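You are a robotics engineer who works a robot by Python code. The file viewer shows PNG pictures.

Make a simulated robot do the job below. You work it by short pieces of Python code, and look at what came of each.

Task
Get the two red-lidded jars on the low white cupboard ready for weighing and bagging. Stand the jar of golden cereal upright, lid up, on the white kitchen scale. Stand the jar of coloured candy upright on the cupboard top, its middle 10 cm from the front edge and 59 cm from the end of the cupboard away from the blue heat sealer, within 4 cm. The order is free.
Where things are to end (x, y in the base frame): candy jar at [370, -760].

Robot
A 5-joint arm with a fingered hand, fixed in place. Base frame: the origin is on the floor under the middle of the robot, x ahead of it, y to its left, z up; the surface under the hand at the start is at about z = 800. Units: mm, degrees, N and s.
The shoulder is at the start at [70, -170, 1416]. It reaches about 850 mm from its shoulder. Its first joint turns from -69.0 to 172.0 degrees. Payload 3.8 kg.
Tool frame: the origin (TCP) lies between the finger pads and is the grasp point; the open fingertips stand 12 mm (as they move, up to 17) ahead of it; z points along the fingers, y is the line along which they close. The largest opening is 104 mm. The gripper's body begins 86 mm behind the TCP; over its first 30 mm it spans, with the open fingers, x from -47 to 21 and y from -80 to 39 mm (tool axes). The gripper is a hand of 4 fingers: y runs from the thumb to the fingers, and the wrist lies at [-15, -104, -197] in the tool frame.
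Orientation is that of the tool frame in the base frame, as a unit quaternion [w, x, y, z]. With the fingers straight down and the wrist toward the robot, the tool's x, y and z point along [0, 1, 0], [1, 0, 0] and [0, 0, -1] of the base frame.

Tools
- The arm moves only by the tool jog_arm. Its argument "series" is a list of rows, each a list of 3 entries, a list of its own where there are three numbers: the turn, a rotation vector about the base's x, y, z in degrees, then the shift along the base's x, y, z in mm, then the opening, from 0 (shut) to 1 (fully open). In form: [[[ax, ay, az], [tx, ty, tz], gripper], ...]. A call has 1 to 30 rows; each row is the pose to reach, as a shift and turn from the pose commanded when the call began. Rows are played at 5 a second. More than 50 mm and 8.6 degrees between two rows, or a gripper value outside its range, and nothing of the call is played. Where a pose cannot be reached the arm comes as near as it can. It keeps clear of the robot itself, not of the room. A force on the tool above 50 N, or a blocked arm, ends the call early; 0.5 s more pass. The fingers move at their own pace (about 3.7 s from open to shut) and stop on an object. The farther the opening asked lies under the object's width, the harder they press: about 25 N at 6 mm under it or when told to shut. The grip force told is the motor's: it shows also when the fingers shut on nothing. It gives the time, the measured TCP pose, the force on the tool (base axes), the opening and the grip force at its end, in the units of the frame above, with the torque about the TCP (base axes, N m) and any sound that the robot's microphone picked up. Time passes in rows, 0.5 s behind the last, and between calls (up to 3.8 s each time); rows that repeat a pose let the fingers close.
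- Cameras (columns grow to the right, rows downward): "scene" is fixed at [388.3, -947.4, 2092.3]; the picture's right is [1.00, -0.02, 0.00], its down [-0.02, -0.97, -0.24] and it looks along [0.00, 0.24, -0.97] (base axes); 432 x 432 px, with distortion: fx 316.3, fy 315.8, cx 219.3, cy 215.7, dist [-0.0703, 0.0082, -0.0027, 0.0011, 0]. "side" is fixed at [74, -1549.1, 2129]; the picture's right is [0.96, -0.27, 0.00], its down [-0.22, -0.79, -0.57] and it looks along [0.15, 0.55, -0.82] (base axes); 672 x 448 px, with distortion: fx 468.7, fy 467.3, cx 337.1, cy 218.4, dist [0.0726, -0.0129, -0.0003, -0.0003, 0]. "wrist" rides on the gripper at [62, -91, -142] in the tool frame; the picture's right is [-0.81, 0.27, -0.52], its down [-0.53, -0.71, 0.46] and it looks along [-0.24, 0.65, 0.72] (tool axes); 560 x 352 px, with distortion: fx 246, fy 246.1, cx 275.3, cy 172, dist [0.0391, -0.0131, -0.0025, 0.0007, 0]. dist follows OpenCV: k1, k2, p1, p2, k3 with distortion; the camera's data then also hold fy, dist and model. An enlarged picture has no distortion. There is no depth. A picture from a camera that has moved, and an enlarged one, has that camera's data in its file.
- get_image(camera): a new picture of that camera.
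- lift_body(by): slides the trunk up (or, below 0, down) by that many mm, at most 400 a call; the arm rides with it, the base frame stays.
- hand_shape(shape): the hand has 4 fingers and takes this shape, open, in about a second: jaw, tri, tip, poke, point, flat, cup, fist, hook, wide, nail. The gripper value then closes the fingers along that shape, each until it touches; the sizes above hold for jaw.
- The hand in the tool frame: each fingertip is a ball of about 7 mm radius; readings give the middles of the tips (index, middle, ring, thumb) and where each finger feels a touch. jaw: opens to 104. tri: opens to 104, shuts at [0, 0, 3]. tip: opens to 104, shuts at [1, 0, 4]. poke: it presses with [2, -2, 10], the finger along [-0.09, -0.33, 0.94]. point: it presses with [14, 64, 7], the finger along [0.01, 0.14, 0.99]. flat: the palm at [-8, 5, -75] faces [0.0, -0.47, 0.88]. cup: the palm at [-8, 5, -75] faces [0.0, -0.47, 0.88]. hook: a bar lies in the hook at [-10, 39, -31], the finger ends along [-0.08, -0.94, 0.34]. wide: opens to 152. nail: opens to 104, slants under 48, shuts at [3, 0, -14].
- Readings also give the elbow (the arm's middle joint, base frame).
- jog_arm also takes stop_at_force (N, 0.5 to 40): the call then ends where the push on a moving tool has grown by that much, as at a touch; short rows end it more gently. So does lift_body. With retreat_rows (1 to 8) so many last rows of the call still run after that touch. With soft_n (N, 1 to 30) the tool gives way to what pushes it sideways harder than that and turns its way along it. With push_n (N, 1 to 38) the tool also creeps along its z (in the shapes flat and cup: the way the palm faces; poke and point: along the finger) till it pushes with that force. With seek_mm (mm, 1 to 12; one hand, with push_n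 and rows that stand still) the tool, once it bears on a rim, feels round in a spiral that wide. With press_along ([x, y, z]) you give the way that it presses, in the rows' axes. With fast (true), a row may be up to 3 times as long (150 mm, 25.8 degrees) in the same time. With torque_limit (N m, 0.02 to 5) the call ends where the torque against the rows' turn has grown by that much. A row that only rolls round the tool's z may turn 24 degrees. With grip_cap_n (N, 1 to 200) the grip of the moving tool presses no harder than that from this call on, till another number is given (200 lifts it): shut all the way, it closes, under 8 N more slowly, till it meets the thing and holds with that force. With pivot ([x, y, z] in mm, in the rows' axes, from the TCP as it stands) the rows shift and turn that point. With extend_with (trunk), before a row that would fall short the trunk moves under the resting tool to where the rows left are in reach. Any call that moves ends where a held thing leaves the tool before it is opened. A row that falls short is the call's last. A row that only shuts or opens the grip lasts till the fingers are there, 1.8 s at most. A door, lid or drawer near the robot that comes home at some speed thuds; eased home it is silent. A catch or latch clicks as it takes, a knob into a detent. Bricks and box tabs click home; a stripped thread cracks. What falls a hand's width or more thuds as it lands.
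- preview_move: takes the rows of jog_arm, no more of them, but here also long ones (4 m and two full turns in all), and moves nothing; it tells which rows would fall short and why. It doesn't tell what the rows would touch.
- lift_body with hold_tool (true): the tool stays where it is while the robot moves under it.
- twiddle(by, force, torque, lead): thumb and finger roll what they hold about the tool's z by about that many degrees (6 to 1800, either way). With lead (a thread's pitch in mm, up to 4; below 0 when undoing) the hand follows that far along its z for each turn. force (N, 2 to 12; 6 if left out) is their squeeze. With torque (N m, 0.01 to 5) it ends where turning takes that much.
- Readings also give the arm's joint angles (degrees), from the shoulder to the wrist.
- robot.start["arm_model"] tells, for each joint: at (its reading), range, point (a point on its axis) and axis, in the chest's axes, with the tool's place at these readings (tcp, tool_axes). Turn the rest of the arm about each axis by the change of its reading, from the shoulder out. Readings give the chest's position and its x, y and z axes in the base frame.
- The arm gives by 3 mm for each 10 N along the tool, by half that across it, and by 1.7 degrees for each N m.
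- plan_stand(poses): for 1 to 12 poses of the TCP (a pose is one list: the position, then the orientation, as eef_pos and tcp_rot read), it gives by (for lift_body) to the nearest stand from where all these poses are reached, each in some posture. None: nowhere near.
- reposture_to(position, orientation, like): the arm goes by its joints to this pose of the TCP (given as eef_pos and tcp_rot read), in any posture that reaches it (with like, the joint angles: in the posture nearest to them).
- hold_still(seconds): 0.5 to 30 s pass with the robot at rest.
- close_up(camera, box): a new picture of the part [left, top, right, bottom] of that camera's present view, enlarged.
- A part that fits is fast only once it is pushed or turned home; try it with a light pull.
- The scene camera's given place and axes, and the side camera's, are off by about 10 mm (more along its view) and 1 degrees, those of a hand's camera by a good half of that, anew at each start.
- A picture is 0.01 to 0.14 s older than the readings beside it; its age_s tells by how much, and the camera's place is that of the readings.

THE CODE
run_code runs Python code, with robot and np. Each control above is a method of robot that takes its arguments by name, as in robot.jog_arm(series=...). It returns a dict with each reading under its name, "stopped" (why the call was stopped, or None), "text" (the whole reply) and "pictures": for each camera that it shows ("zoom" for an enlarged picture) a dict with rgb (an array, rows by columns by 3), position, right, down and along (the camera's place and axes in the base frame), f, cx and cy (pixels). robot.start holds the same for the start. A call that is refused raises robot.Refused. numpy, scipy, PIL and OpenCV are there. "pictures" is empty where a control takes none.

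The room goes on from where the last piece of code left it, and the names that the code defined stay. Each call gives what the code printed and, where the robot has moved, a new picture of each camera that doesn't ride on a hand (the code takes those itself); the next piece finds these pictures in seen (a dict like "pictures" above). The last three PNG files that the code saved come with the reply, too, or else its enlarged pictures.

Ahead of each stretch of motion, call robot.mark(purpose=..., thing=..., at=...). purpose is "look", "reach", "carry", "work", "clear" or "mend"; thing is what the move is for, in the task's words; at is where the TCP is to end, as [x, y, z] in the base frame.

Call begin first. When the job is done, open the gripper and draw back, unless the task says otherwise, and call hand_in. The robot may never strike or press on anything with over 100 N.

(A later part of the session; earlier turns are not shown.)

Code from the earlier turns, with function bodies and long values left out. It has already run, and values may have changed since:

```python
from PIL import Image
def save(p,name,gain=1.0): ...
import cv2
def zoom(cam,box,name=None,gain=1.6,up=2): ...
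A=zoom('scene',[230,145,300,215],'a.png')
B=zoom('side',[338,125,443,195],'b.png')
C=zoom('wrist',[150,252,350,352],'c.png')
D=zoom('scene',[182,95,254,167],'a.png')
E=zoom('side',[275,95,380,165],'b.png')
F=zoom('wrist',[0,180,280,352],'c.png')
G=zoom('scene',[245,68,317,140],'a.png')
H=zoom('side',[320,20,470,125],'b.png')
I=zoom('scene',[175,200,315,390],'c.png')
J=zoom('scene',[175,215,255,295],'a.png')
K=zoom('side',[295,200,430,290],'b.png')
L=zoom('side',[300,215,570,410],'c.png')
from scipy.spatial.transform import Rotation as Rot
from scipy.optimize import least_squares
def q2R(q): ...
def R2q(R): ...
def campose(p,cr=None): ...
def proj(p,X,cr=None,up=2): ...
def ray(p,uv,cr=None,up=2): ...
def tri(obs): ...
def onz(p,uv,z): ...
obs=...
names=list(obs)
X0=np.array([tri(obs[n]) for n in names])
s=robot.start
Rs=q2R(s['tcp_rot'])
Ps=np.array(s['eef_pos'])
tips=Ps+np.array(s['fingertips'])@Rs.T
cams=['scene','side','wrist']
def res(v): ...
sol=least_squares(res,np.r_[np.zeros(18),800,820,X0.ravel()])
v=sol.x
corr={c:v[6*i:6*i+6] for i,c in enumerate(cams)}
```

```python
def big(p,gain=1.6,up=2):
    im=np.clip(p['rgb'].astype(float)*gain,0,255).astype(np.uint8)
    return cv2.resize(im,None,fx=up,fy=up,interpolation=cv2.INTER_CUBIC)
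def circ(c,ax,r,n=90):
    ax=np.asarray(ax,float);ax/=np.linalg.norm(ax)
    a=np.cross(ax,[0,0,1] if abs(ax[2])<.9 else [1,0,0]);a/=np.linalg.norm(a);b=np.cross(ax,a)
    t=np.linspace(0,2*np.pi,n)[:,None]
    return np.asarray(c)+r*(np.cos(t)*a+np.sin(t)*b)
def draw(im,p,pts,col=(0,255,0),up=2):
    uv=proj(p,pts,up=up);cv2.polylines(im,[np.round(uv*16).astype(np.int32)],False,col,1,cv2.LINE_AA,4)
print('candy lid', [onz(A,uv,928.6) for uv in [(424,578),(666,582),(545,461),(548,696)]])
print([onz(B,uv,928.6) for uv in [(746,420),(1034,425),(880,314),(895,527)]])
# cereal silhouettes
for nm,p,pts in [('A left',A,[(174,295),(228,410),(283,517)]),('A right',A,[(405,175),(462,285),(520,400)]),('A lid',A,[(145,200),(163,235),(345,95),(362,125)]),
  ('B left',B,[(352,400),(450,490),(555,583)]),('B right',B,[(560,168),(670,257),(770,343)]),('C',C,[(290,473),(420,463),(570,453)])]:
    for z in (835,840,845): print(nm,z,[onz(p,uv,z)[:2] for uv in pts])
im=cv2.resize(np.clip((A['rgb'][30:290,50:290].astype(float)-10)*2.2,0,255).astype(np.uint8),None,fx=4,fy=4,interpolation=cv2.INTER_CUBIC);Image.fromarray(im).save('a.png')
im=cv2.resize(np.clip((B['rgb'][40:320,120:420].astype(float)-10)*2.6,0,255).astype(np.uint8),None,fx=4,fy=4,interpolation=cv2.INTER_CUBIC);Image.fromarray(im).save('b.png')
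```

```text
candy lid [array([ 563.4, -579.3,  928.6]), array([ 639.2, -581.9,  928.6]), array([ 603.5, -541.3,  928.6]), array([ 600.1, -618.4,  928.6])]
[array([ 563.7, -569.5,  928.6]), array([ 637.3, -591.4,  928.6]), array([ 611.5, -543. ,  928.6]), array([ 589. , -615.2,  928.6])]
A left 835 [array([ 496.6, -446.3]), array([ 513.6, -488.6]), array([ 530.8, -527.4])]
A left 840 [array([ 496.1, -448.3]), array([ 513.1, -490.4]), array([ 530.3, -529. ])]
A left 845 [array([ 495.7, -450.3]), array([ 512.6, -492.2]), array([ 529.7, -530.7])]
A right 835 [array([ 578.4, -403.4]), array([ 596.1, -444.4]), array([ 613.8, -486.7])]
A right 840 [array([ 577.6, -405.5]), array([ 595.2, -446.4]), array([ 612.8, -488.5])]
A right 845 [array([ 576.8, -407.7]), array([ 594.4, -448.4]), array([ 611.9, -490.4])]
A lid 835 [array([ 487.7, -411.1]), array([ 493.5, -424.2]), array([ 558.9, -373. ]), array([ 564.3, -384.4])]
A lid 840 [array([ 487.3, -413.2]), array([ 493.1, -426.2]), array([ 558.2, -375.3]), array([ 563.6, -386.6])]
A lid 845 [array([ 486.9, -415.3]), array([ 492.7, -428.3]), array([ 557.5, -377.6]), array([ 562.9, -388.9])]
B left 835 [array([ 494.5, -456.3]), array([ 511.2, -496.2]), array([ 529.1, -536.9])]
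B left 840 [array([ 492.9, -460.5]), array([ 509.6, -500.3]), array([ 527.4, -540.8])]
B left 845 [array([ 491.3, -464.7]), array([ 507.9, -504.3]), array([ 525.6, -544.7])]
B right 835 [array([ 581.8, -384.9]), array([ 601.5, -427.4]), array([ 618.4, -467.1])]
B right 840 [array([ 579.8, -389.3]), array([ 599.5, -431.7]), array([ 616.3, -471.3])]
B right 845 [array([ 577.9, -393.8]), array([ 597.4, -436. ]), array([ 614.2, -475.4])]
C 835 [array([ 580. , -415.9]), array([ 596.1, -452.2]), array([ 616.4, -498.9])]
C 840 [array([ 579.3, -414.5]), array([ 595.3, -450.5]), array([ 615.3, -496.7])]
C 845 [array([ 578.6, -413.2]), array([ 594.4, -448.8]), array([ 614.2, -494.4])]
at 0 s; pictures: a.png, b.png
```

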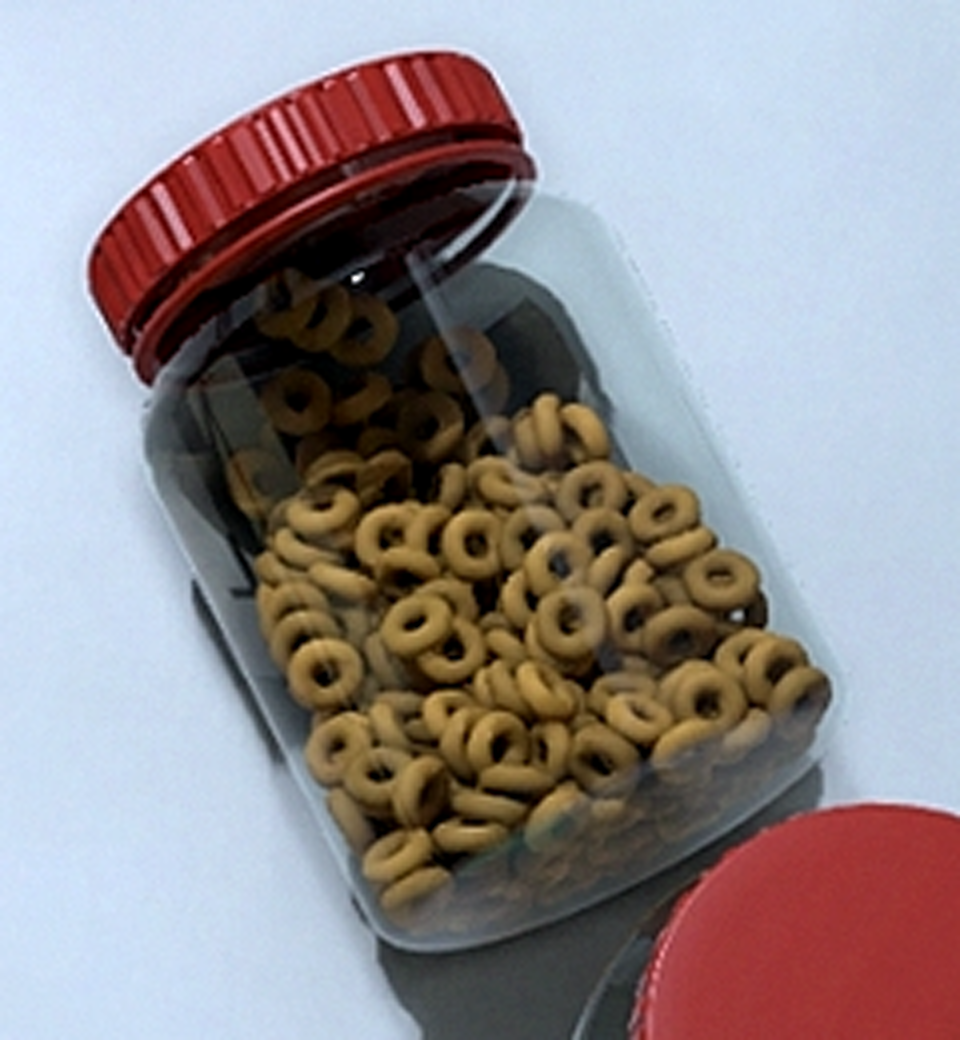

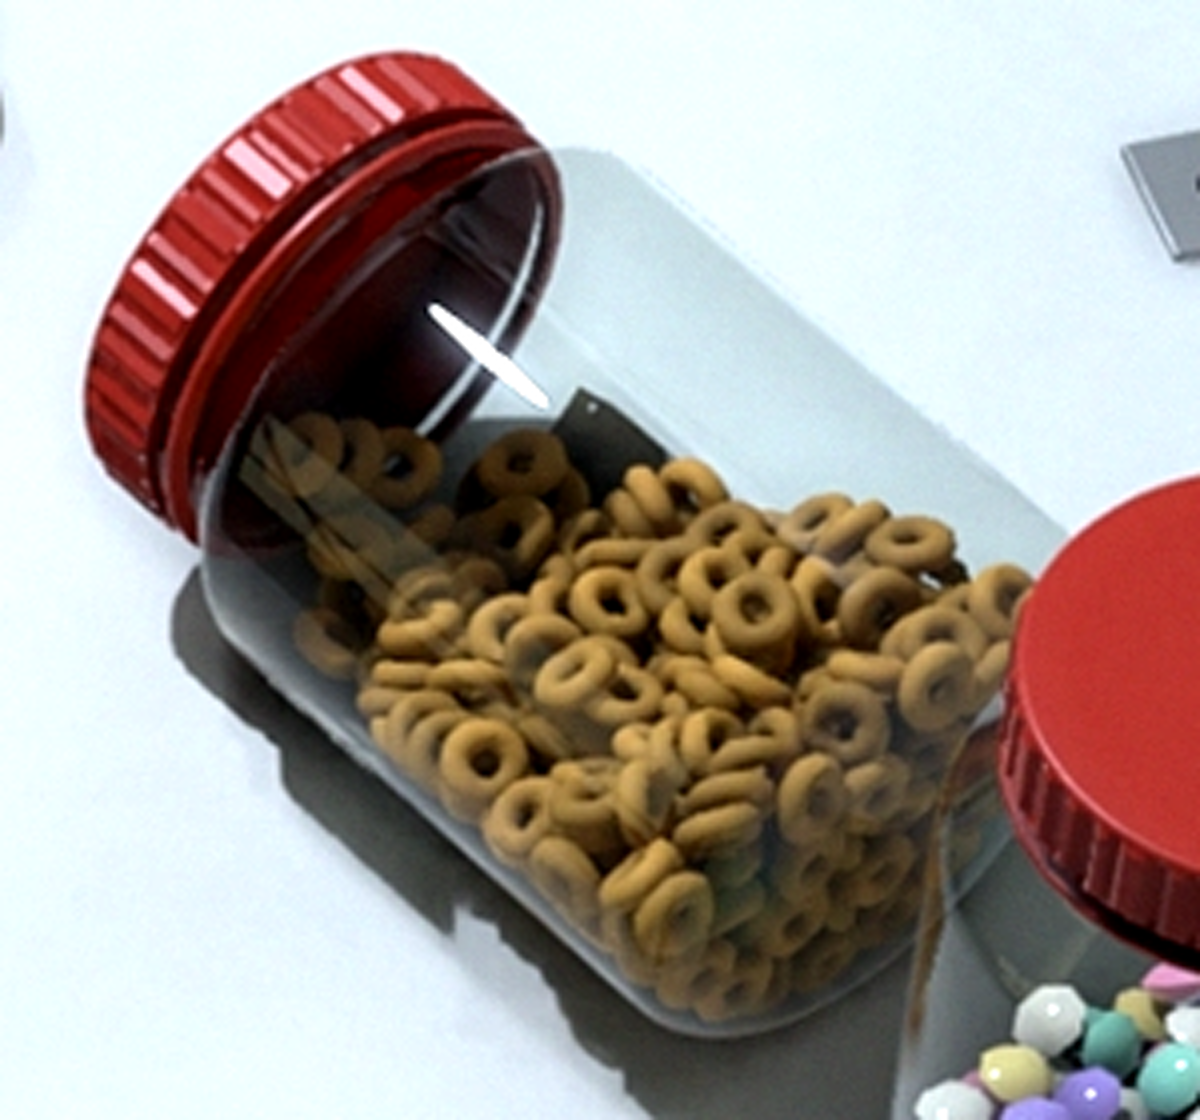

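```python
ZT=797.4
sil=[(A,-1,[(174,295),(228,410),(283,517)]),(A,1,[(405,175),(462,285),(520,400)]),(B,-1,[(352,400),(450,490),(555,583)]),(B,1,[(560,168),(670,257),(770,343)]),(C,1,[(290,473),(420,463),(570,453)])]
def sup(a,n,m=120):
    t=np.linspace(0,2*np.pi,m);return a*np.c_[np.sign(np.cos(t))*abs(np.cos(t))**(2/n),np.sign(np.sin(t))*abs(np.sin(t))**(2/n)]
def r2(v):
    off,ang,a,n=v
    ax=np.array([np.cos(np.radians(ang)),np.sin(np.radians(ang)),0]);w=np.array([ax[1],-ax[0],0])
    c=np.array([550,-460,ZT+a])+off*w
    S=sup(a,n,720);r=[]
    for p,sg,pts in sil:
        for uv in pts:
            o,d=ray(p,uv);o2=np.array([(o-c)@w,(o-c)[2]]);d2=np.array([d@w,d[2]]);d2/=np.linalg.norm(d2)
            nn=np.array([-d2[1],d2[0]])*sg
            r.append((S@nn).max()-o2@nn)
    return r
so=least_squares(r2,[0,113,43,2.5]);print(so.x,so.fun)
off,ang,a,n=so.x
ax=np.array([np.cos(np.radians(ang)),np.sin(np.radians(ang)),0]);w=np.array([ax[1],-ax[0],0]);c0=np.array([550,-460,ZT+a])+off*w
print(c0,ax)
for p,nm in ((A,'a.png'),(B,'b.png'),(C,'c.png')):
    im=big(p,2.0)
    for t in (72,56): draw(im,p,circ(c0+t*ax,ax,38.5))
    for t,aa in ((-55,a),(30,a),(-62,a-6)):
        S=sup(aa,n);draw(im,p,c0+t*ax+S[:,:1]*w+S[:,1:]*np.array([0,0,1]),(255,255,0))
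    for z,r in ((928.6,38),(912,38.5),(805,46),(885,46)): draw(im,p,circ([601,-580.1,z],[0,0,1],r),(0,255,255))
    Image.fromarray(im).save(nm)
print('glass',tri([(G,(328,549)),(H,(537,642)),(F,(388,165))]))
print('sealer handle',tri([(J,(598,545)),(K,(922,220))]),tri([(J,(482,518)),(K,(748,472))]))
print('scale',[onz(D,uv,816.1) for uv in [(146,390),(736,390),(440,183),(440,593)]])
```

```text
[ -0.2 113.4  44.5   2.1] [ 0.8 -0.3  0.2  0.3  0.3  0.8 -0.4 -0.8 -0.5  0.8 -0.2  0.  -0.6 -1.  -1.1]
[ 549.8 -460.1  841.9] [-0.4  0.9  0. ]
glass [ 622.6 -215.2  886.9]
sealer handle [ 422.3 -865.8 1015.9] [ 386.5 -843.9  854.9]
scale [array([ 281.5, -237.7,  816.1]), array([ 502.7, -241.7,  816.1]), array([ 393.2, -153.1,  816.1]), array([ 390.4, -322.3,  816.1])]
at 0 s; pictures: a.png, b.png, c.png
```

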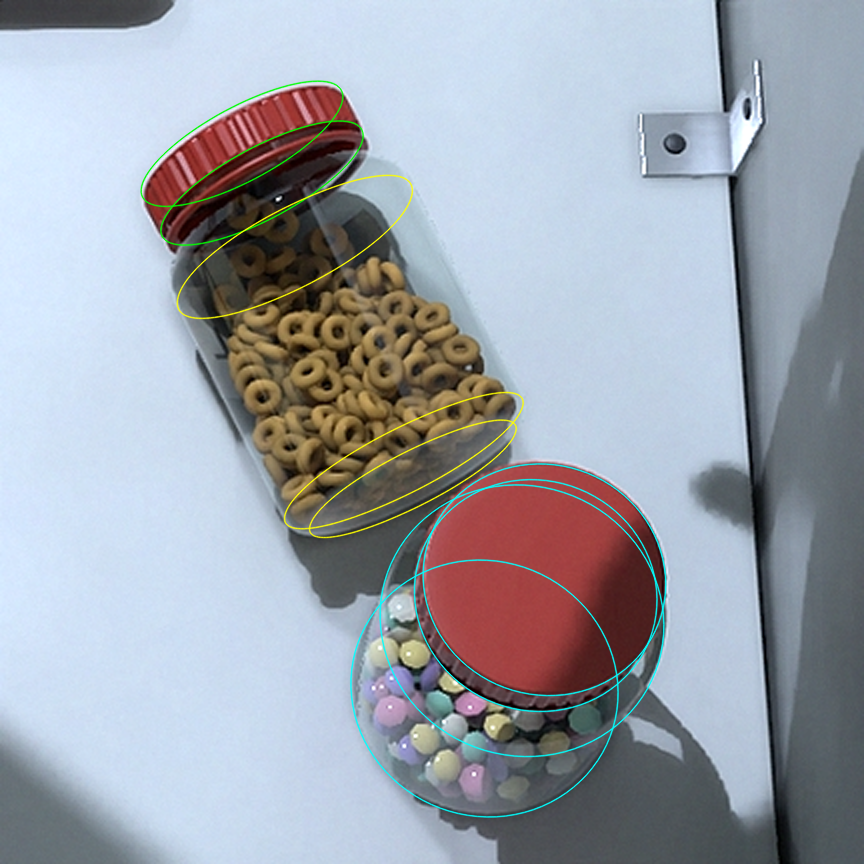

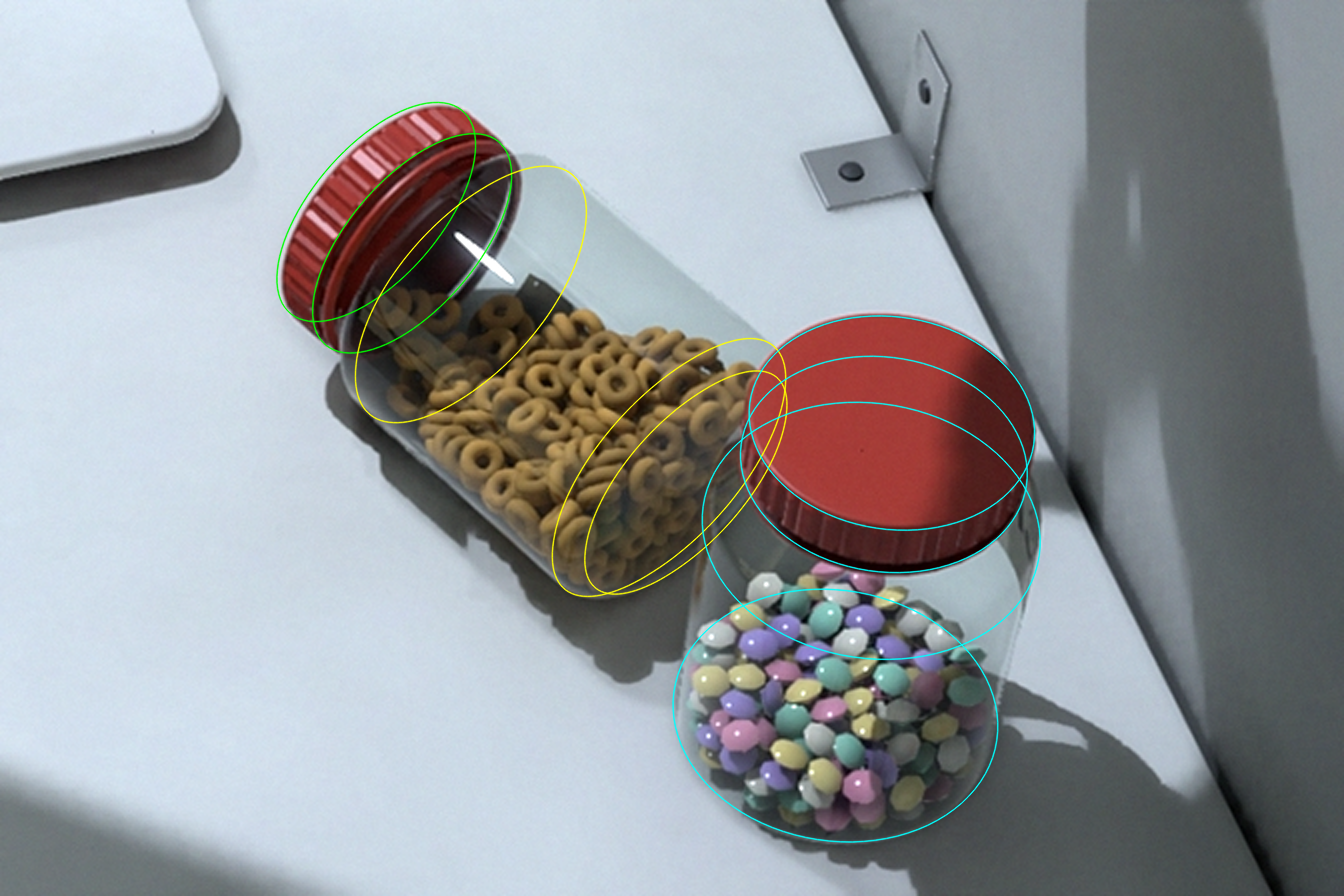

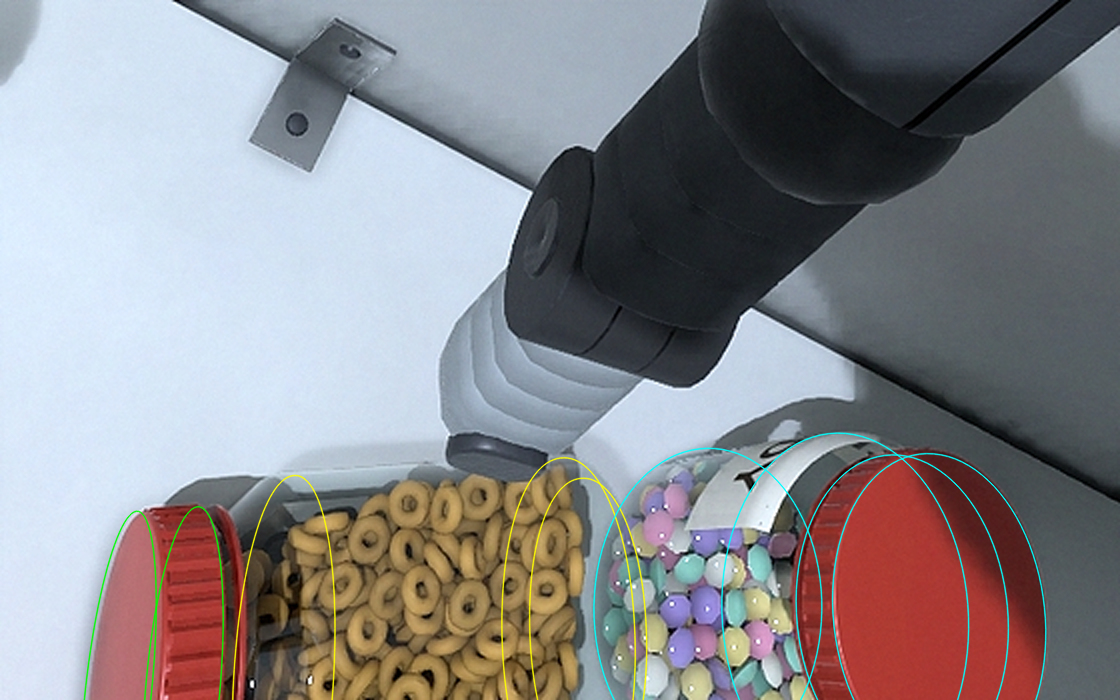

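```python
am=robot.start['arm_model'];JI=[0,1,3,5,6]
q0=np.array(am['at'])[JI];PT=np.array(am['point'])[JI];AX=np.array(am['axis'])[JI];AX/=np.linalg.norm(AX,axis=1)[:,None]
RG=np.array(am['range'])[JI];T0=np.array(am['tcp']);R0=np.array(am['tool_axes']).T
U,_,Vt=np.linalg.svd(R0);R0=U@Vt
def rod(a,t):
    K=np.array([[0,-a[2],a[1]],[a[2],0,-a[0]],[-a[1],a[0],0]]);t=np.radians(t)
    return np.eye(3)+np.sin(t)*K+(1-np.cos(t))*K@K
def fk(q,h,full=False):
    R=np.eye(3);t=np.array([0,-0.3,h]);pts=[]
    for i in range(5):
        pts.append(R@PT[i]+t)
        Ri=rod(AX[i],q[i]-q0[i]);t=t+R@(PT[i]-Ri@PT[i]);R=R@Ri
    if full: return R@T0+t,R@R0,np.array(pts)
    return R@T0+t,R@R0
print(fk(q0,1416.5,True))
print(fk([0,0,0,0,0],0,True))
for n,o in {'ringPIP':[(G,(692,486)),(H,(849,274))],'ringDIP':[(G,(688,536)),(H,(851,332))],'thumbIP':[(G,(283,446)),(H,(546,328))],'ringbase':[(G,(640,405)),(H,(797,203))],'thumbbase':[(G,(320,365)),(H,(587,187))],
 'wristcap':[(G,(93,213)),(H,(421,25))],'ringscrew':[(G,(355,320)),(H,(603,117))],'plate':[(G,(545,292)),(H,(719,107))],'palmcorner':[(G,(590,435)),(H,(765,222))],'palmnotch':[(G,(465,386)),(H,(665,187))]}.items():
    X=tri(o);print(n,X,(X-Ps)@Rs,[proj(p,X)-uv for p,uv in o])
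def ik6(P,R,seed):
    def f(v):
        p,r=fk(v[:5],v[5]);return np.r_[p-P,np.degrees(Rot.from_matrix(r@R.T).as_rotvec())*3]
    s=least_squares(f,seed,bounds=(np.r_[RG[:,0],548],np.r_[RG[:,1],1487]),x_scale=[1,1,1,1,1,8]);return s.x,np.linalg.norm(s.fun)
rng=np.random.default_rng(0)
seeds=[[-50,140,60,0,140,1300],[-50,100,60,0,100,1200],[20,30,70,0,90,1300],[40,60,70,-40,90,1300],[0,90,70,40,0,1100],[60,40,50,-60,-60,1200],[100,120,60,-60,0,1100]]
def allik(P,R):
    out=[]
    for sd in seeds:
        x,e=ik6(P,R,np.array(sd,float))
        if e<0.5 and not any(np.abs(x-o).max()<1 for o in out): out.append(x)
    return out
Rdown=np.array([[0,1,0],[1,0,0],[0,0,-1.]]).T
Z=np.array([0,0,1.])
for nm,P in (('candy',[601,-580,885]),('goal',[370,-760,885]),('cereal',[546,-451,842])):
    for yaw in (-90,-60,-45,-30,-15,0,23.4,45):
        print(nm,yaw,allik(np.array(P,float),rod(Z,yaw)@Rdown))
```

```text
(array([ 604.4, -351.4, 1153.3]), array([[-0.,  1.,  0.],
       [ 1.,  0.,  0.],
       [ 0.,  0., -1.]]), array([[  69.9, -100.4, 1416.6],
       [  69.9, -169.5, 1416.6],
       [ 313.1, -356. , 1565.7],
       [ 499.4, -367.2, 1350.3],
       [ 532.6, -367. , 1306.4]]))
(array([  34.8, -154.5, -843.4]), array([[ 0. ,  0.8, -0.6],
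       [ 1. , -0. , -0. ],
       [-0. , -0.6, -0.8]]), array([[  69.9, -100.4,    0.1],
       [  69.9, -169.5,    0.1],
       [  99.6, -169.5, -339.4],
       [  69.9, -169.6, -622.9],
       [  70. , -169.6, -677.9]]))
ringPIP [ 661.5 -386.4 1196.7] [-34.6  55.8 -43.9] [array([-0.6, -0.3]), array([0.5, 0.1])]
ringDIP [ 667.6 -384.4 1168.6] [-32.7  61.9 -15.9] [array([-1.4, -0.6]), array([1.1, 0.2])]
thumbIP [ 555.6 -356.7 1172.3] [ -4.7 -50.  -19.6] [array([0.3, 0.2]), array([-0.3, -0.1])]
ringbase [ 639.7 -380.6 1226.7] [-28.6  34.2 -73.9] [array([-3. , -1.3]), array([2.4, 0.4])]
thumbbase [ 552.4 -386.6 1254. ] [ -34.3  -53.1 -101.4] [array([5.1, 2.8]), array([-4.1, -1.1])]
wristcap [ 483.8 -399.8 1336.5] [ -46.8 -121.6 -184.1] [array([-0.6, -0.4]), array([0.5, 0.2])]
ringscrew [ 553.9 -395.2 1286.7] [ -42.7  -51.6 -134.2] [array([-0.6, -0.3]), array([0.4, 0.1])]
plate [ 606.2 -375.3 1268.2] [ -23.     0.7 -115.5] [array([-1.7, -0.8]), array([1.3, 0.3])]
palmcorner [ 625.  -389.3 1227.3] [-37.2  19.4 -74.6] [array([-5.8, -2.6]), array([4.6, 0.8])]
palmnotch [ 587.4 -385.6 1245.8] [-33.4 -18.2 -93.2] [array([-10.3,  -5. ]), array([8.2, 1.7])]
candy -90 []
candy -60 [array([  45.2,   33.9,   35.4,  -56.2,   40.8, 1306. ]), array([  63.6,   39.9,   59. ,  -94.6,   28.2, 1025.7])]
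candy -45 [array([ 83.1,  39.4,  49.3, -97.2,   7.2, 909.1])]
candy -30 [array([ 99.8,  38.5,  31.9, -93. , -10.1, 850.8])]
candy -15 [array([ -62.1,  131.9,   52.9,   25.1,  144.6, 1125.1]), array([115.1,  39.6,   4.6, -80.5, -26.7, 857.5])]
candy 0 [array([-53. , 134.1,  33.6,  56.3, 134.1, 963.7])]
candy 23.4 []
candy 45 []
goal -90 [array([  70.3,   65.9,   53.4, -102.2,   30.7,  929.5])]
goal -60 [array([ 93.3,  64. ,  43.9, -98.4,  -5. , 863.3])]
goal -45 [array([104.4,  63.3,  34.5, -96. , -21.6, 855.9])]
goal -30 [array([ -60.7,  101.9,   44.2,   27.9,  127.2, 1204.9]), array([114.2,  63.9,  21.8, -92.2, -37.8, 873.5])]
goal -15 [array([ -55.9,  102.3,   33.8,   47. ,  114.5, 1146.6])]
goal 0 []
goal 23.4 []
goal 45 []
cereal -90 []
cereal -60 [array([  22. ,   31.4,   87.6,  -88.8,   53.4, 1223.8])]
cereal -45 [array([  18.4,   25.5,   60. ,  -51.3,   42.7, 1391.2])]
cereal -30 []
cereal -15 [array([ -62.6,  133.6,   89.6,  -12. ,  146.4, 1198.9])]
cereal 0 [array([ -53. ,  127.8,   88.8,    1.2,  127.8, 1150.2]), array([ 127. ,   28.8,   20.1, -110.1,  -28.8,  635.1])]
cereal 23.4 [array([ -45.2,  125.7,   80.7,   26.4,  107.9, 1084.5])]
cereal 45 [array([-37.4, 131.4,  64.6,  60. ,  98.4, 948.5])]
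at 0 s; pictures: none, as the robot has not moved
```

```python
ZT=798.0;ZS=817.0
ax=np.array([np.cos(np.radians(113.4)),np.sin(np.radians(113.4)),0]);wv=np.array([ax[1],-ax[0],0])
cb=np.array([549.8,-460.1,ZT+45])-61*ax   # bottom centre of the lying jar
def cgrasp(al,be,s=70,flip=False):
    R=np.array([ax,wv,-Z]).T
    if flip: R=rod(Z,180)@R
    R=rod(ax,be)@rod(wv,al)@R   # al>0: fingers point toward the lid
    return cb+s*ax,R
def ik5(Pj,up,pt,at,h,seed):
    # tool point pt at Pj, tool direction at along up
    def f(v):
        p,r=fk(v,h);return np.r_[p+r@pt-Pj,(r@at-up)*170]
    s=least_squares(f,np.clip(seed,RG[:,0]+.01,RG[:,1]-.01),bounds=(RG[:,0],RG[:,1]));return s.x,np.linalg.norm(s.fun)
sd5=[rng.uniform(RG[:,0],RG[:,1]) for _ in range(14)]
def all5(Pj,up,pt,at,h):
    out=[]
    for sd in sd5:
        x,e=ik5(Pj,up,pt,at,h,sd)
        if e<0.5 and not any(np.abs(x-o).max()<1 for o in out): out.append(x)
    return out
import time;t0=time.time()
for al in (-45,-30,-15,0,15):
    for be in (-10,0,10):
        P,R=cgrasp(al,be);x,e=ik6(P,R,np.array([-45,125,80,26,107,1084.]))
        print('grasp',al,be,x,round(e,1))
    at=R.T@ax
    for h in (1000,1100,1200,1300,1400):
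        for x in all5(np.array([405,-240,ZS+70]),Z,np.zeros(3),at,h):
            p,r,pts=fk(x,h,True);print('    place',h,x,'elbow',pts[2],'wrist',pts[3])
print(time.time()-t0)
```

```text
grasp -45 -10 [ -35.2  117.2  116.   -41.9   74.1 1053.6] 0.0
grasp -45 0 [ -50.3  130.2  110.2  -41.7   84.8 1117.1] 0.0
grasp -45 10 [ -66.   140.7  100.9  -39.3   93.3 1195.5] 4.7
    place 1000 [-22.5 120.  105.5  54.4 134.8] elbow [ 162.2 -463.7 1145.4] wrist [ 412.7 -422.8 1015.9]
    place 1100 [-33.7 112.3 109.6  37.8 127.8] elbow [ 165.9 -483.7 1190.8] wrist [ 382.2 -421.5 1015.9]
    place 1200 [-40.5  89.6 123.7  -4.4 126. ] elbow [  91.  -509.  1179.3] wrist [ 283.3 -376.6 1015.9]
    place 1200 [-38.4  76.2 135.6 -32.9 126.3] elbow [  42.8 -499.3 1118.3] wrist [ 241.9 -322.9 1015.9]
    place 1300 [-30.   30.2 126.3 -41.4  90.9] elbow [ -51.  -340.5 1031.2] wrist [ 224.2 -268.1 1015.8]
    place 1400 [-26.7  19.7 105.8 -24.   80.3] elbow [ -47.3 -283.8 1101.2] wrist [ 224.1 -267.5 1015.8]
grasp -30 -10 [ -37.6  115.4  107.1  -22.4   81.8 1092.5] 0.0
grasp -30 0 [ -49.9  127.7  102.   -21.2   91.3 1138.8] 0.0
grasp -30 10 [ -65.1  139.2   92.8  -18.6  100.9 1208.6] 0.0
    place 1000 [-21.2 108.1 105.7  53.5 146. ] elbow [ 135.6 -492.2 1088. ] wrist [ 392.2 -446.4  972.6]
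    place 1100 [-32.1  98.8 109.4  37.5 136.8] elbow [ 122.6 -505.  1128.6] wrist [ 352.1 -439.9  972.6]
    place 1200 [-38.2  74.8 119.    4.8 126.7] elbow [  38.1 -497.1 1111.8] wrist [ 262.4 -389.8  972.6]
    place 1300 [-33.5  34.2 116.8 -15.1 101.6] elbow [ -60.3 -360.3 1049.5] wrist [ 208.1 -303.3  972.6]
    place 1400 [-27.4  19.7  96.2  -2.2  89.9] elbow [ -50.8 -283.9 1102.6] wrist [ 202.8 -283.5  972.6]
grasp -15 -10 [ -38.5  115.5   96.7   -0.4   91.  1098.5] 0.0
grasp -15 0 [ -48.5  126.    92.1    1.4   98.6 1132.8] 0.0
grasp -15 10 [ -60.2  135.6   84.8    4.6  105.9 1180.8] 0.0
    place 1000 [-19.5  95.7 106.   53.  154.3] elbow [ 109.  -507.4 1021.8] wrist [ 371.9 -458.3  923.5]
    place 1100 [-30.1  84.7 108.7  38.2 142.5] elbow [  79.6 -507.6 1058. ] wrist [ 323.  -445.   923.5]
    place 1200 [-35.3  60.4 113.4  14.6 127.3] elbow [  -2.9 -464.8 1046.3] wrist [ 243.4 -390.4  923.5]
    place 1300 [-32.2  31.4 105.5   7.6 107.6] elbow [ -59.4 -346.5 1039.1] wrist [ 199.9 -321.8  923.5]
    place 1400 [-24.5  17.8  83.1  20.   97.3] elbow [ -37.3 -273.2 1093.6] wrist [ 190.6 -292.6  923.5]
grasp 0 -10 [ -36.4  117.3   84.8   24.3  102.2 1056.7] 0.0
grasp 0 0 [ -45.2  125.7   80.5   26.6  107.9 1084.9] 0.0
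grasp 0 10 [ -55.   133.4   74.3   30.1  113.2 1120.7] 0.0
    place 1000 [-17.7  83.  105.9  53.1 161. ] elbow [  85.4 -506.5  951.5] wrist [ 354.7 -457.6  872. ]
    place 1100 [-27.8  70.4 107.3  40.1 146.5] elbow [  43.  -489.3  985.4] wrist [ 299.  -436.5  871.9]
    place 1200 [-31.8  47.2 106.7  25.6 128.6] elbow [ -26.3 -418.8  988.6] wrist [ 230.8 -379.7  871.9]
    place 1300 [-28.1  25.8  93.3  27.4 112.6] elbow [ -47.7 -317.5 1016.5] wrist [ 197.8 -323.3  871.9]
    place 1400 [-18.1  14.9  66.1  42.6 104.2] elbow [  -4.1 -256.9 1079.1] wrist [ 188.2 -293.3  871.9]
grasp 15 -10 [-26.8 125.   67.   56.9 121.8 891.2] 5.2
grasp 15 0 [-34.6 131.3  59.8  64.1 125.6 901.7] 2.5
grasp 15 10 [-44.4 135.6  54.1  68.1 127.3 943.2] 0.0
    place 1000 [-15.7  70.4 105.6  53.7 167.1] elbow [  67.4 -489.3  882.3] wrist [ 342.2 -444.6  821.4]
    place 1100 [-24.9  56.6 104.9  43.7 149.9] elbow [  18.  -452.9  918. ] wrist [ 283.6 -416.2  821.4]
    place 1200 [-27.2  35.9  98.6  37.8 131.4] elbow [ -29.4 -368.8  942.1] wrist [ 228.6 -361.1  821.4]
    place 1300 [-21.8  20.3  79.4  46.2 118.4] elbow [ -20.7 -287.3  993.4] wrist [ 204.8 -315.4  821.4]
    place 1400 [ -6.9  11.9  41.5  67.8 111.2] elbow [  59.3 -239.3 1066.7] wrist [ 196.3 -287.   821.4]
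7.666046619415283
at 0 s; pictures: none, as the robot has not moved
```

```python
def ontoolx(p,uv,x):
    o,d=ray(p,uv);o=(o-Ps)@Rs;d=d@Rs;return o+d*(x-o[0])/d[0]
H2=zoom('side',[360,10,435,70],'a.png',2.5)
W2=zoom('wrist',[210,70,430,320],'b.png',2.2)
for nm,uv,x in (('idx tip',(797,313),5.5),('idx dip',(794,283),7),('idx pip',(778,238),9),('mid pip',(858,240),-11),('mid tip',(815,342),-11.5)): print(nm,ontoolx(H,uv,x))
for h in (1133,1180):
  for ph in (0,20,35,50,65,80):
    at=np.array([np.sin(np.radians(ph)),0,-np.cos(np.radians(ph))])
    for nm,P in (('candy',[601,-580,875]),('goal',[370,-760,875])):
        for x in all5(np.array(P,float),Z,np.zeros(3),at,h):
            p,r,pts=fk(x,h,True);print(h,ph,nm,x,'yaw',round(np.degrees(np.arctan2(r[1,1],r[0,1]))),'elbow',pts[2],'wrist',pts[3])
```

```text
7.62 times; it has an f, cx and cy of its own {'position': array([   74. , -1549.1,  2129. ]), 'right': array([ 1. , -0.3,  0. ]), 'down': array([-0.2, -0.8, -0.6]), 'along': array([ 0.2,  0.5, -0.8]), 'f': 3573.4, 'cx': -119.9, 'cy': 1571.3, 'age_s': 0.02} (448, 672, 3)
1.41 times; it has an f, cx and cy of its own {'position': array([ 514.8, -291.2, 1295.5]), 'right': array([ 0.3, -0.8,  0.5]), 'down': array([-0.7, -0.5, -0.5]), 'along': array([ 0.6, -0.2, -0.7]), 'f': 347.9, 'cx': 218.1, 'cy': 142.5, 'age_s': 0.019} (350, 560, 3)
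idx tip [ 5.5 56.8  2.4]
idx dip [  7.   54.4 -10.5]
idx pip [  9.   45.9 -30.7]
mid pip [-11.   69.  -39.4]
mid tip [-11.5  57.9   3.4]
1133 0 candy [ 51.   38.3  57.1 -84.8  40.4] yaw -66 elbow [ 295.6 -380.   988.4] wrist [ 544.3 -490.8 1072.3]
1133 0 candy [-64.3 132.4  53.6  21.9 147.8] yaw -18 elbow [ 288.9 -420.3 1205.9] wrist [ 496.9 -562.1 1072.3]
1133 0 goal [ 47.3  59.2  40.  -94.1  75.6] yaw -123 elbow [ 217.6 -461.3 1037.1] wrist [ 414.6 -664.2 1072.3]
1133 0 goal [-55.8 102.4  33.2  48.  114.1] yaw -14 elbow [ 146.7 -501.1 1149.6] wrist [ 265.  -748.6 1072.3]
1133 20 candy [ 42.4  40.   68.  -86.5  77. ] yaw -92 elbow [ 267.3 -387.5  960.9] wrist [ 522.3 -473.2 1055.2]
1133 20 goal [  39.8   58.6   48.5 -100.6  114.5] yaw -152 elbow [ 205.7 -459.4 1016.2] wrist [ 423.8 -638.8 1055.3]
1133 20 goal [-51.3  98.   34.5  44.7 141.7] yaw -41 elbow [ 125.3 -505.7 1139.6] wrist [ 237.5 -753.8 1055.3]
1133 35 candy [ 32.7  42.1  77.9 -81.1  97.6] yaw -99 elbow [ 230.9 -397.   937. ] wrist [ 494.4 -456.2 1028. ]
1133 35 candy [ -57.   124.1   72.4   -5.2 -167.3] yaw -62 elbow [ 245.4 -450.8 1212. ] wrist [ 441.4 -545.5 1028. ]
1133 35 goal [  28.5   59.1   59.8 -101.2  134.8] yaw -159 elbow [ 179.2 -460.9  994.1] wrist [ 422.5 -605.3 1028. ]
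1133 35 goal [-42.   91.3  36.   43.2 150.2] yaw -52 elbow [  97.1 -508.9 1119.2] wrist [ 206.7 -755.7 1028. ]
1133 50 candy [ 21.3  45.9  85.  -68.  114.5] yaw -99 elbow [ 183.3 -413.4  923.8] wrist [ 457.7 -452.5  990.3]
1133 50 candy [ -58.6  124.3   82.7  -29.  -146.9] yaw -80 elbow [ 248.6 -449.9 1207.7] wrist [ 424.8 -504.3  990.3]
1133 50 goal [ 13.2  61.8  72.  -96.6 152.1] yaw -156 elbow [ 135.5 -468.8  983.8] wrist [ 401.5 -570.8  990.3]
1133 50 goal [-30.2  83.3  34.5  44.4 153.1] yaw -58 elbow [  75.5 -506.7 1084. ] wrist [ 178.3 -755.5  990.3]
1133 65 candy [  9.   52.4  85.3 -42.6 130.6] yaw -88 elbow [ 131.4 -438.5  933. ] wrist [ 413.1 -480.4  944.7]
1133 65 goal [-17.   75.1  28.5  49.4 153.4] yaw -63 elbow [  72.7 -497.7 1041.3] wrist [ 157.5 -752.1  944.8]
1133 80 candy [  5.2  54.7  71.   -3.7 139.1] yaw -71 elbow [ 117.3 -446.5  940.3] wrist [ 380.9 -544.7  894.4]
1133 80 goal [ -60.7   99.4   85.2  -70.8 -125.2] yaw -127 elbow [ 132.7 -504.5 1134.4] wrist [ 277.1 -557.3  894.5]
1133 80 goal [ -2.3  67.6  17.7  57.1 152.9] yaw -67 elbow [  94.3 -483.5 1002.9] wrist [ 147.8 -741.6  894.4]
1180 0 candy [ 47.5  37.2  53.8 -78.7  42.8] yaw -66 elbow [ 289.3 -375.  1019.5] wrist [ 544.3 -490.9 1072.3]
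1180 0 goal [ 45.3  57.   34.5 -87.7  78.5] yaw -123 elbow [ 222.2 -454.3 1071.3] wrist [ 414.8 -664.4 1072.3]
1180 0 goal [-58.8 101.6  41.6  33.3 122.5] yaw -25 elbow [ 143.4 -502.2 1190.1] wrist [ 269.  -729.3 1072.3]
1180 20 candy [ 38.7  38.8  64.9 -80.1  78.9] yaw -91 elbow [ 258.4 -382.3  992.1] wrist [ 520.6 -474.5 1055.2]
1180 20 goal [ 37.5  56.2  43.8 -94.6 117.5] yaw -152 elbow [ 208.4 -451.6 1048.2] wrist [ 423.4 -638.6 1055.3]
1180 20 goal [-53.4  96.3  43.2  30.2 147.4] yaw -50 elbow [ 117.5 -507.  1178.7] wrist [ 240.2 -732.7 1055.3]
1180 35 candy [ 28.8  40.9  74.5 -73.5  98.7] yaw -97 elbow [ 219.3 -392.   969.5] wrist [ 489.8 -460.4 1028. ]
1180 35 goal [ 25.2  56.6  56.7 -95.1 137.4] yaw -157 elbow [ 176.2 -453.1 1023.9] wrist [ 418.  -603.9 1028. ]
1180 35 goal [-42.6  88.2  44.1  29.2 152.5] yaw -60 elbow [  84.3 -508.9 1152.1] wrist [ 208.9 -733.1 1028. ]
1180 50 candy [ 17.7  44.7  80.3 -58.2 114.5] yaw -95 elbow [ 171.5 -408.2  959.1] wrist [ 449.6 -462.3  990.3]
1180 50 goal [  7.8  60.   70.7 -88.6 154.8] yaw -152 elbow [ 122.3 -463.5 1015.8] wrist [ 385.8 -568.9  990.3]
1180 50 goal [-29.   78.7  39.8  33.6 151.5] yaw -65 elbow [  63.6 -502.5 1107.7] wrist [ 179.9 -734.7  990.3]
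1180 65 candy [  7.9  49.5  77.4 -30.4 127.5] yaw -84 elbow [ 129.6 -427.7  965.8] wrist [ 405.4 -496.5  944.7]
1180 65 goal [ -52.6   92.    82.8  -56.1 -145.8] yaw -122 elbow [  97.5 -508.8 1164. ] wrist [ 267.7 -573.6  944.8]
1180 65 goal [-14.4  69.9  29.9  42.6 149.5] yaw -68 elbow [  69.6 -488.5 1060. ] wrist [ 159.  -733.3  944.7]
1180 80 candy [  8.3  48.9  62.1   3.3 132.8] yaw -71 elbow [ 131.6 -425.3  963.5] wrist [ 380.8 -545.2  894.4]
1180 80 goal [  2.3  62.3  14.   53.8 147.3] yaw -72 elbow [ 105.7 -470.2 1023.8] wrist [ 150.6 -720.2  894.4]
at 0 s; pictures: a.png, b.png
```

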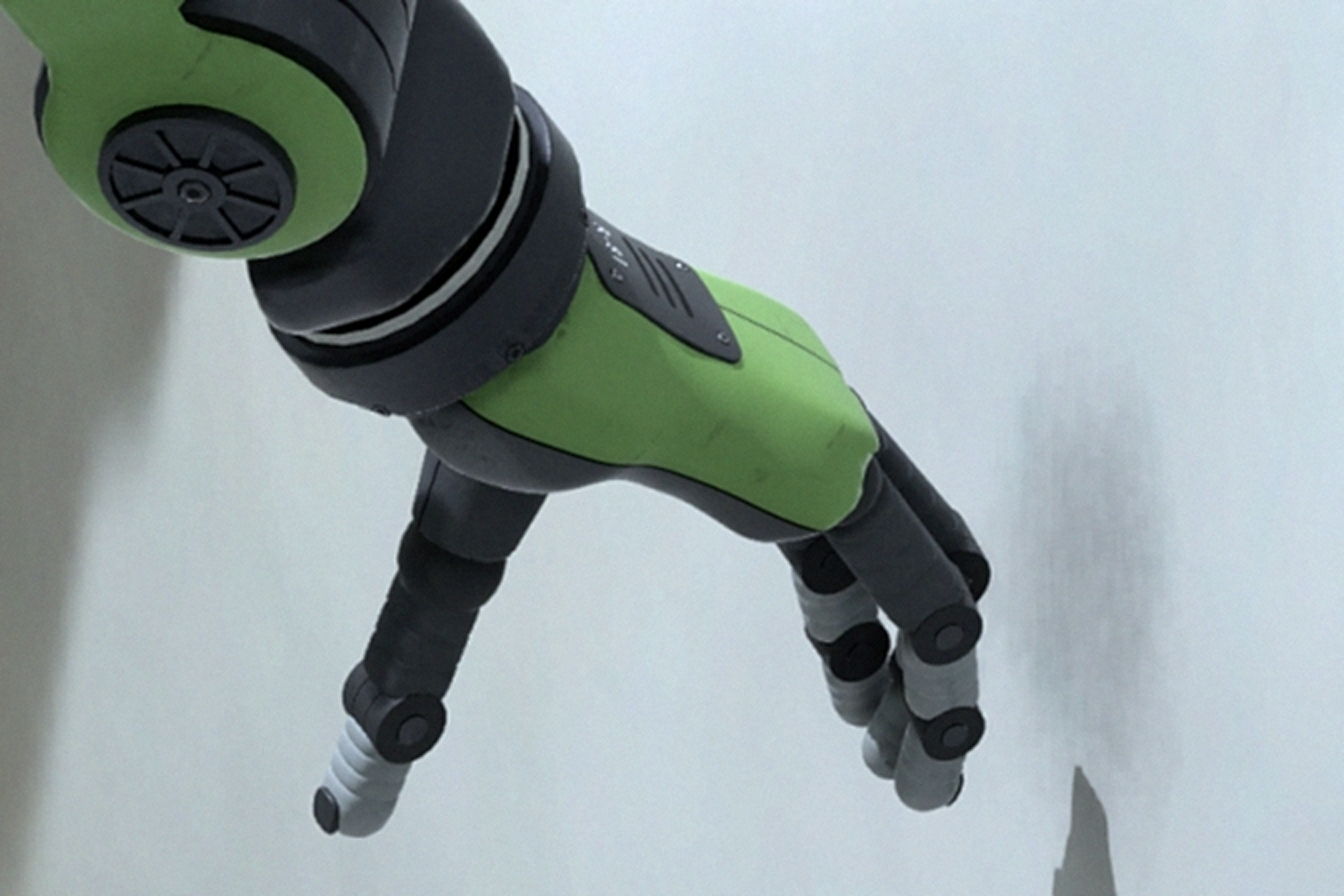

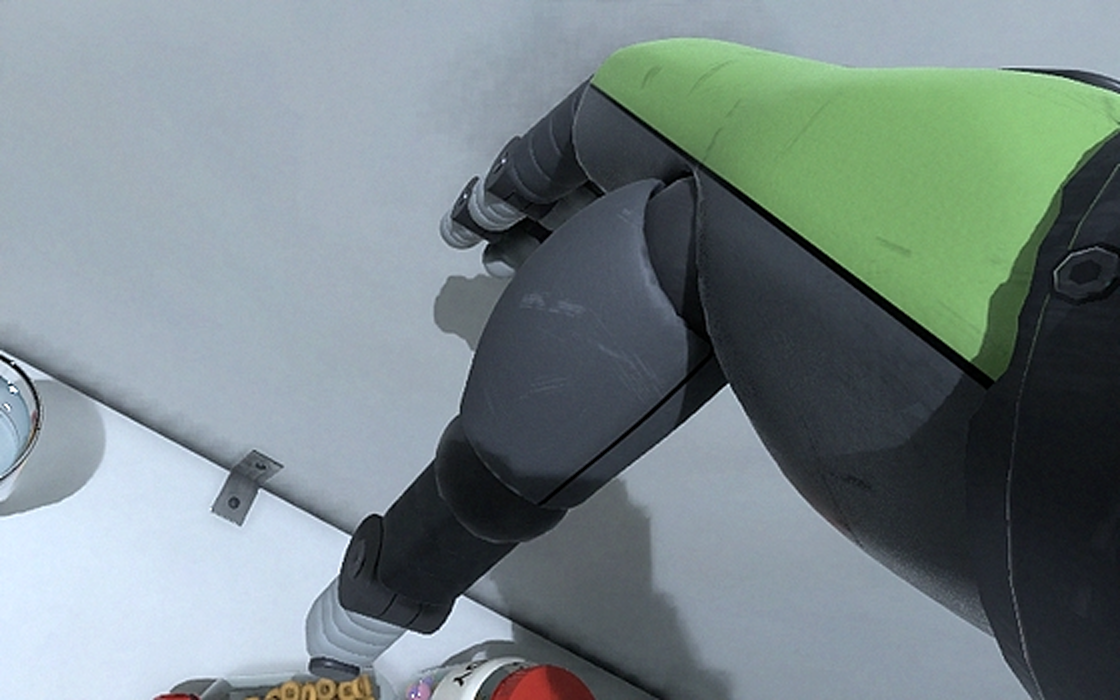

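```python
CAN=np.array([601,-580.1,924.]);GOAL=np.array([370,-760,924.]);cpt=np.array([-5.,0,0]);dn=np.array([0,0,-1.])
for h in (1150,1165,1180):
    q=q0.copy()
    for P in [CAN,CAN+[0,0,35],(CAN+GOAL)/2+[0,0,45],GOAL+[0,0,35],GOAL,GOAL+[0,0,50]]:
        q,e=ik5(P,Z,cpt,dn,h,q);p,r,pts=fk(q,h,True)
        print(h,P,q,round(e,1),'yaw',round(np.degrees(np.arctan2(r[1,1],r[0,1])),1),pts[2],pts[3])
def rows_from(poses,P0,Rc,g):
    gs=g if hasattr(g,'__len__') else [g]*len(poses)
    return [[np.degrees(Rot.from_matrix(r@Rc.T).as_rotvec()).round(2).tolist(),(p-P0).round(2).tolist(),float(gg)] for (p,r),gg in zip(poses,gs)]
def steps(rows):
    pr=np.zeros(3);rr=Rot.identity();o=[]
    for a,t,g in rows:
        r=Rot.from_rotvec(np.radians(a));o.append((round(float(np.linalg.norm(np.array(t)-pr)),1),round(float(np.degrees((r*rr.inv()).magnitude())),1)));pr=np.array(t);rr=r
    return o
def ease(n): 
    t=np.arange(1,n+1)/n;return t*t*(3-2*t)
HC=1170
qc,e=ik5(CAN,Z,cpt,dn,HC,q0)
poses=[];q=q0.copy();Pst=Ps+Rs@cpt;Pen=CAN+[0,0,1416.5-HC]
for u in ease(8):
    q,e=ik5(Pst+(Pen-Pst)*u,Z,cpt,dn,1416.5,q);poses.append(fk(q,1416.5));print(q,round(e,2),poses[-1][0])
rows1=rows_from(poses,Ps,Rs,1.0);print(steps(rows1))
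print(robot.preview_move(series=rows1)['text'])
```

```text
1150 [ 601.  -580.1  924. ] [-60.1 131.7  52.9  27.4 141.8] 0.0 yaw -12.1 [ 280.6 -422.8 1237.2] [ 496.7 -568.1 1121.3]
1150 [ 601.  -580.1  959. ] [-56.9 131.4  50.1  34.4 137.1] 0.0 yaw -6.9 [ 274.2 -424.  1248.2] [ 496.  -577.6 1156.3]
1150 [ 485.5 -670.   969. ] [-51.4 116.   38.4  55.5 111.4] 0.0 yaw 5.9 [ 204.8 -474.6 1219.9] [ 382.6 -690.8 1166.3]
1150 [ 370. -760.  959.] [-53.9 105.3  22.4  64.5 109.3] 0.0 yaw -5.0 [ 159.5 -497.1 1178.9] [ 265.  -760.9 1156.3]
1150 [ 370. -760.  924.] [-54.4 103.6  28.2  57.1 109.8] 0.0 yaw -7.7 [ 152.  -499.5 1172.6] [ 265.1 -756.1 1121.3]
1150 [ 370. -760.  974.] [-53.9 106.   19.9  67.3 109.7] 0.0 yaw -4.5 [ 163.  -495.8 1181.5] [ 265.  -761.8 1171.3]
1165 [ 601.  -580.1  924. ] [-61.8 132.1  53.7  24.5 144.4] 0.0 yaw -14.5 [ 284.5 -421.4 1246.6] [ 497.3 -563.7 1121.3]
1165 [ 601.  -580.1  959. ] [-58.1 131.5  51.4  31.4 138.9] 0.0 yaw -9.0 [ 276.5 -423.8 1258.8] [ 496.2 -573.7 1156.3]
1165 [ 485.5 -670.   969. ] [-51.9 115.4  40.7  52.1 112.1] 0.0 yaw 4.2 [ 202.7 -476.2 1231.9] [ 382.  -687.8 1166.3]
1165 [ 370. -760.  959.] [-54.1 104.5  24.8  61.5 109.3] 0.0 yaw -5.9 [ 156.2 -498.2 1191.2] [ 265.  -759.3 1156.3]
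1165 [ 370. -760.  924.] [-54.7 102.9  30.7  53.5 110.6] 0.0 yaw -9.5 [ 149.1 -500.4 1185. ] [ 265.3 -752.7 1121.3]
1165 [ 370. -760.  974.] [-53.9 105.3  22.4  64.5 109.3] 0.0 yaw -5.0 [ 159.5 -497.1 1193.9] [ 265.  -760.9 1171.3]
1180 [ 601.  -580.1  924. ] [-63.7 132.6  54.3  21.8 147.2] 0.0 yaw -17.0 [ 288.9 -419.5 1255.4] [ 498.1 -559.1 1121.3]
1180 [ 601.  -580.1  959. ] [-59.6 131.7  52.6  28.4 141.1] 0.0 yaw -11.3 [ 279.5 -423.2 1268.9] [ 496.6 -569.6 1156.3]
1180 [ 485.5 -670.   969. ] [-52.4 114.9  43.   48.5 113.1] 0.0 yaw 2.2 [ 201.  -477.6 1243.8] [ 381.5 -684.1 1166.3]
1180 [ 370. -760.  959.] [-54.3 103.8  27.3  58.3 109.6] 0.0 yaw -7.2 [ 153.  -499.2 1203.5] [ 265.  -757.  1156.3]
1180 [ 370. -760.  924.] [-55.1 102.4  33.3  49.5 111.9] 0.0 yaw -11.7 [ 146.5 -501.2 1197.5] [ 265.6 -748.6 1121.3]
1180 [ 370. -760.  974.] [-54.1 104.5  24.8  61.5 109.3] 0.0 yaw -5.9 [ 156.2 -498.2 1206.2] [ 265.  -759.3 1171.3]
[-52.8 145.7  90.4  -0.1 145.5] 0.0 [ 605.4 -361.4 1153.5]
[-52.8 142.6  87.2   3.1 142.4] 0.0 [ 604.9 -386.7 1155.5]
[-53.2 139.   82.2   7.6 139.2] 0.0 [ 604.2 -422.5 1158.4]
[-54.3 135.9  75.7  12.5 137.5] 0.0 [ 603.5 -463.5 1161.6]
[-56.3 133.8  68.6  16.9 138.2] 0.0 [ 602.9 -504.5 1164.9]
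[-58.9 132.7  61.7  20.3 140.8] 0.0 [ 602.6 -540.3 1167.7]
[-61.3 132.3  56.2  22.7 143.9] 0.0 [ 602.4 -565.6 1169.7]
[-62.4 132.2  54.   23.6 145.3] 0.0 [ 602.3 -575.3 1170.5]
[(9.6, 0.3), (25.4, 0.0), (35.9, 0.5), (41.1, 1.8), (41.2, 3.4), (35.9, 4.4), (25.5, 3.9), (9.7, 1.6)]
every row is in reach
fingertips at the last pose, as now bent (base frame): [[659.0, -585.0, 1168.0], [655.0, -601.0, 1167.0], [651.0, -618.0, 1171.0], [544.0, -559.0, 1169.0]]
at 0 s; pictures: scene, side
```

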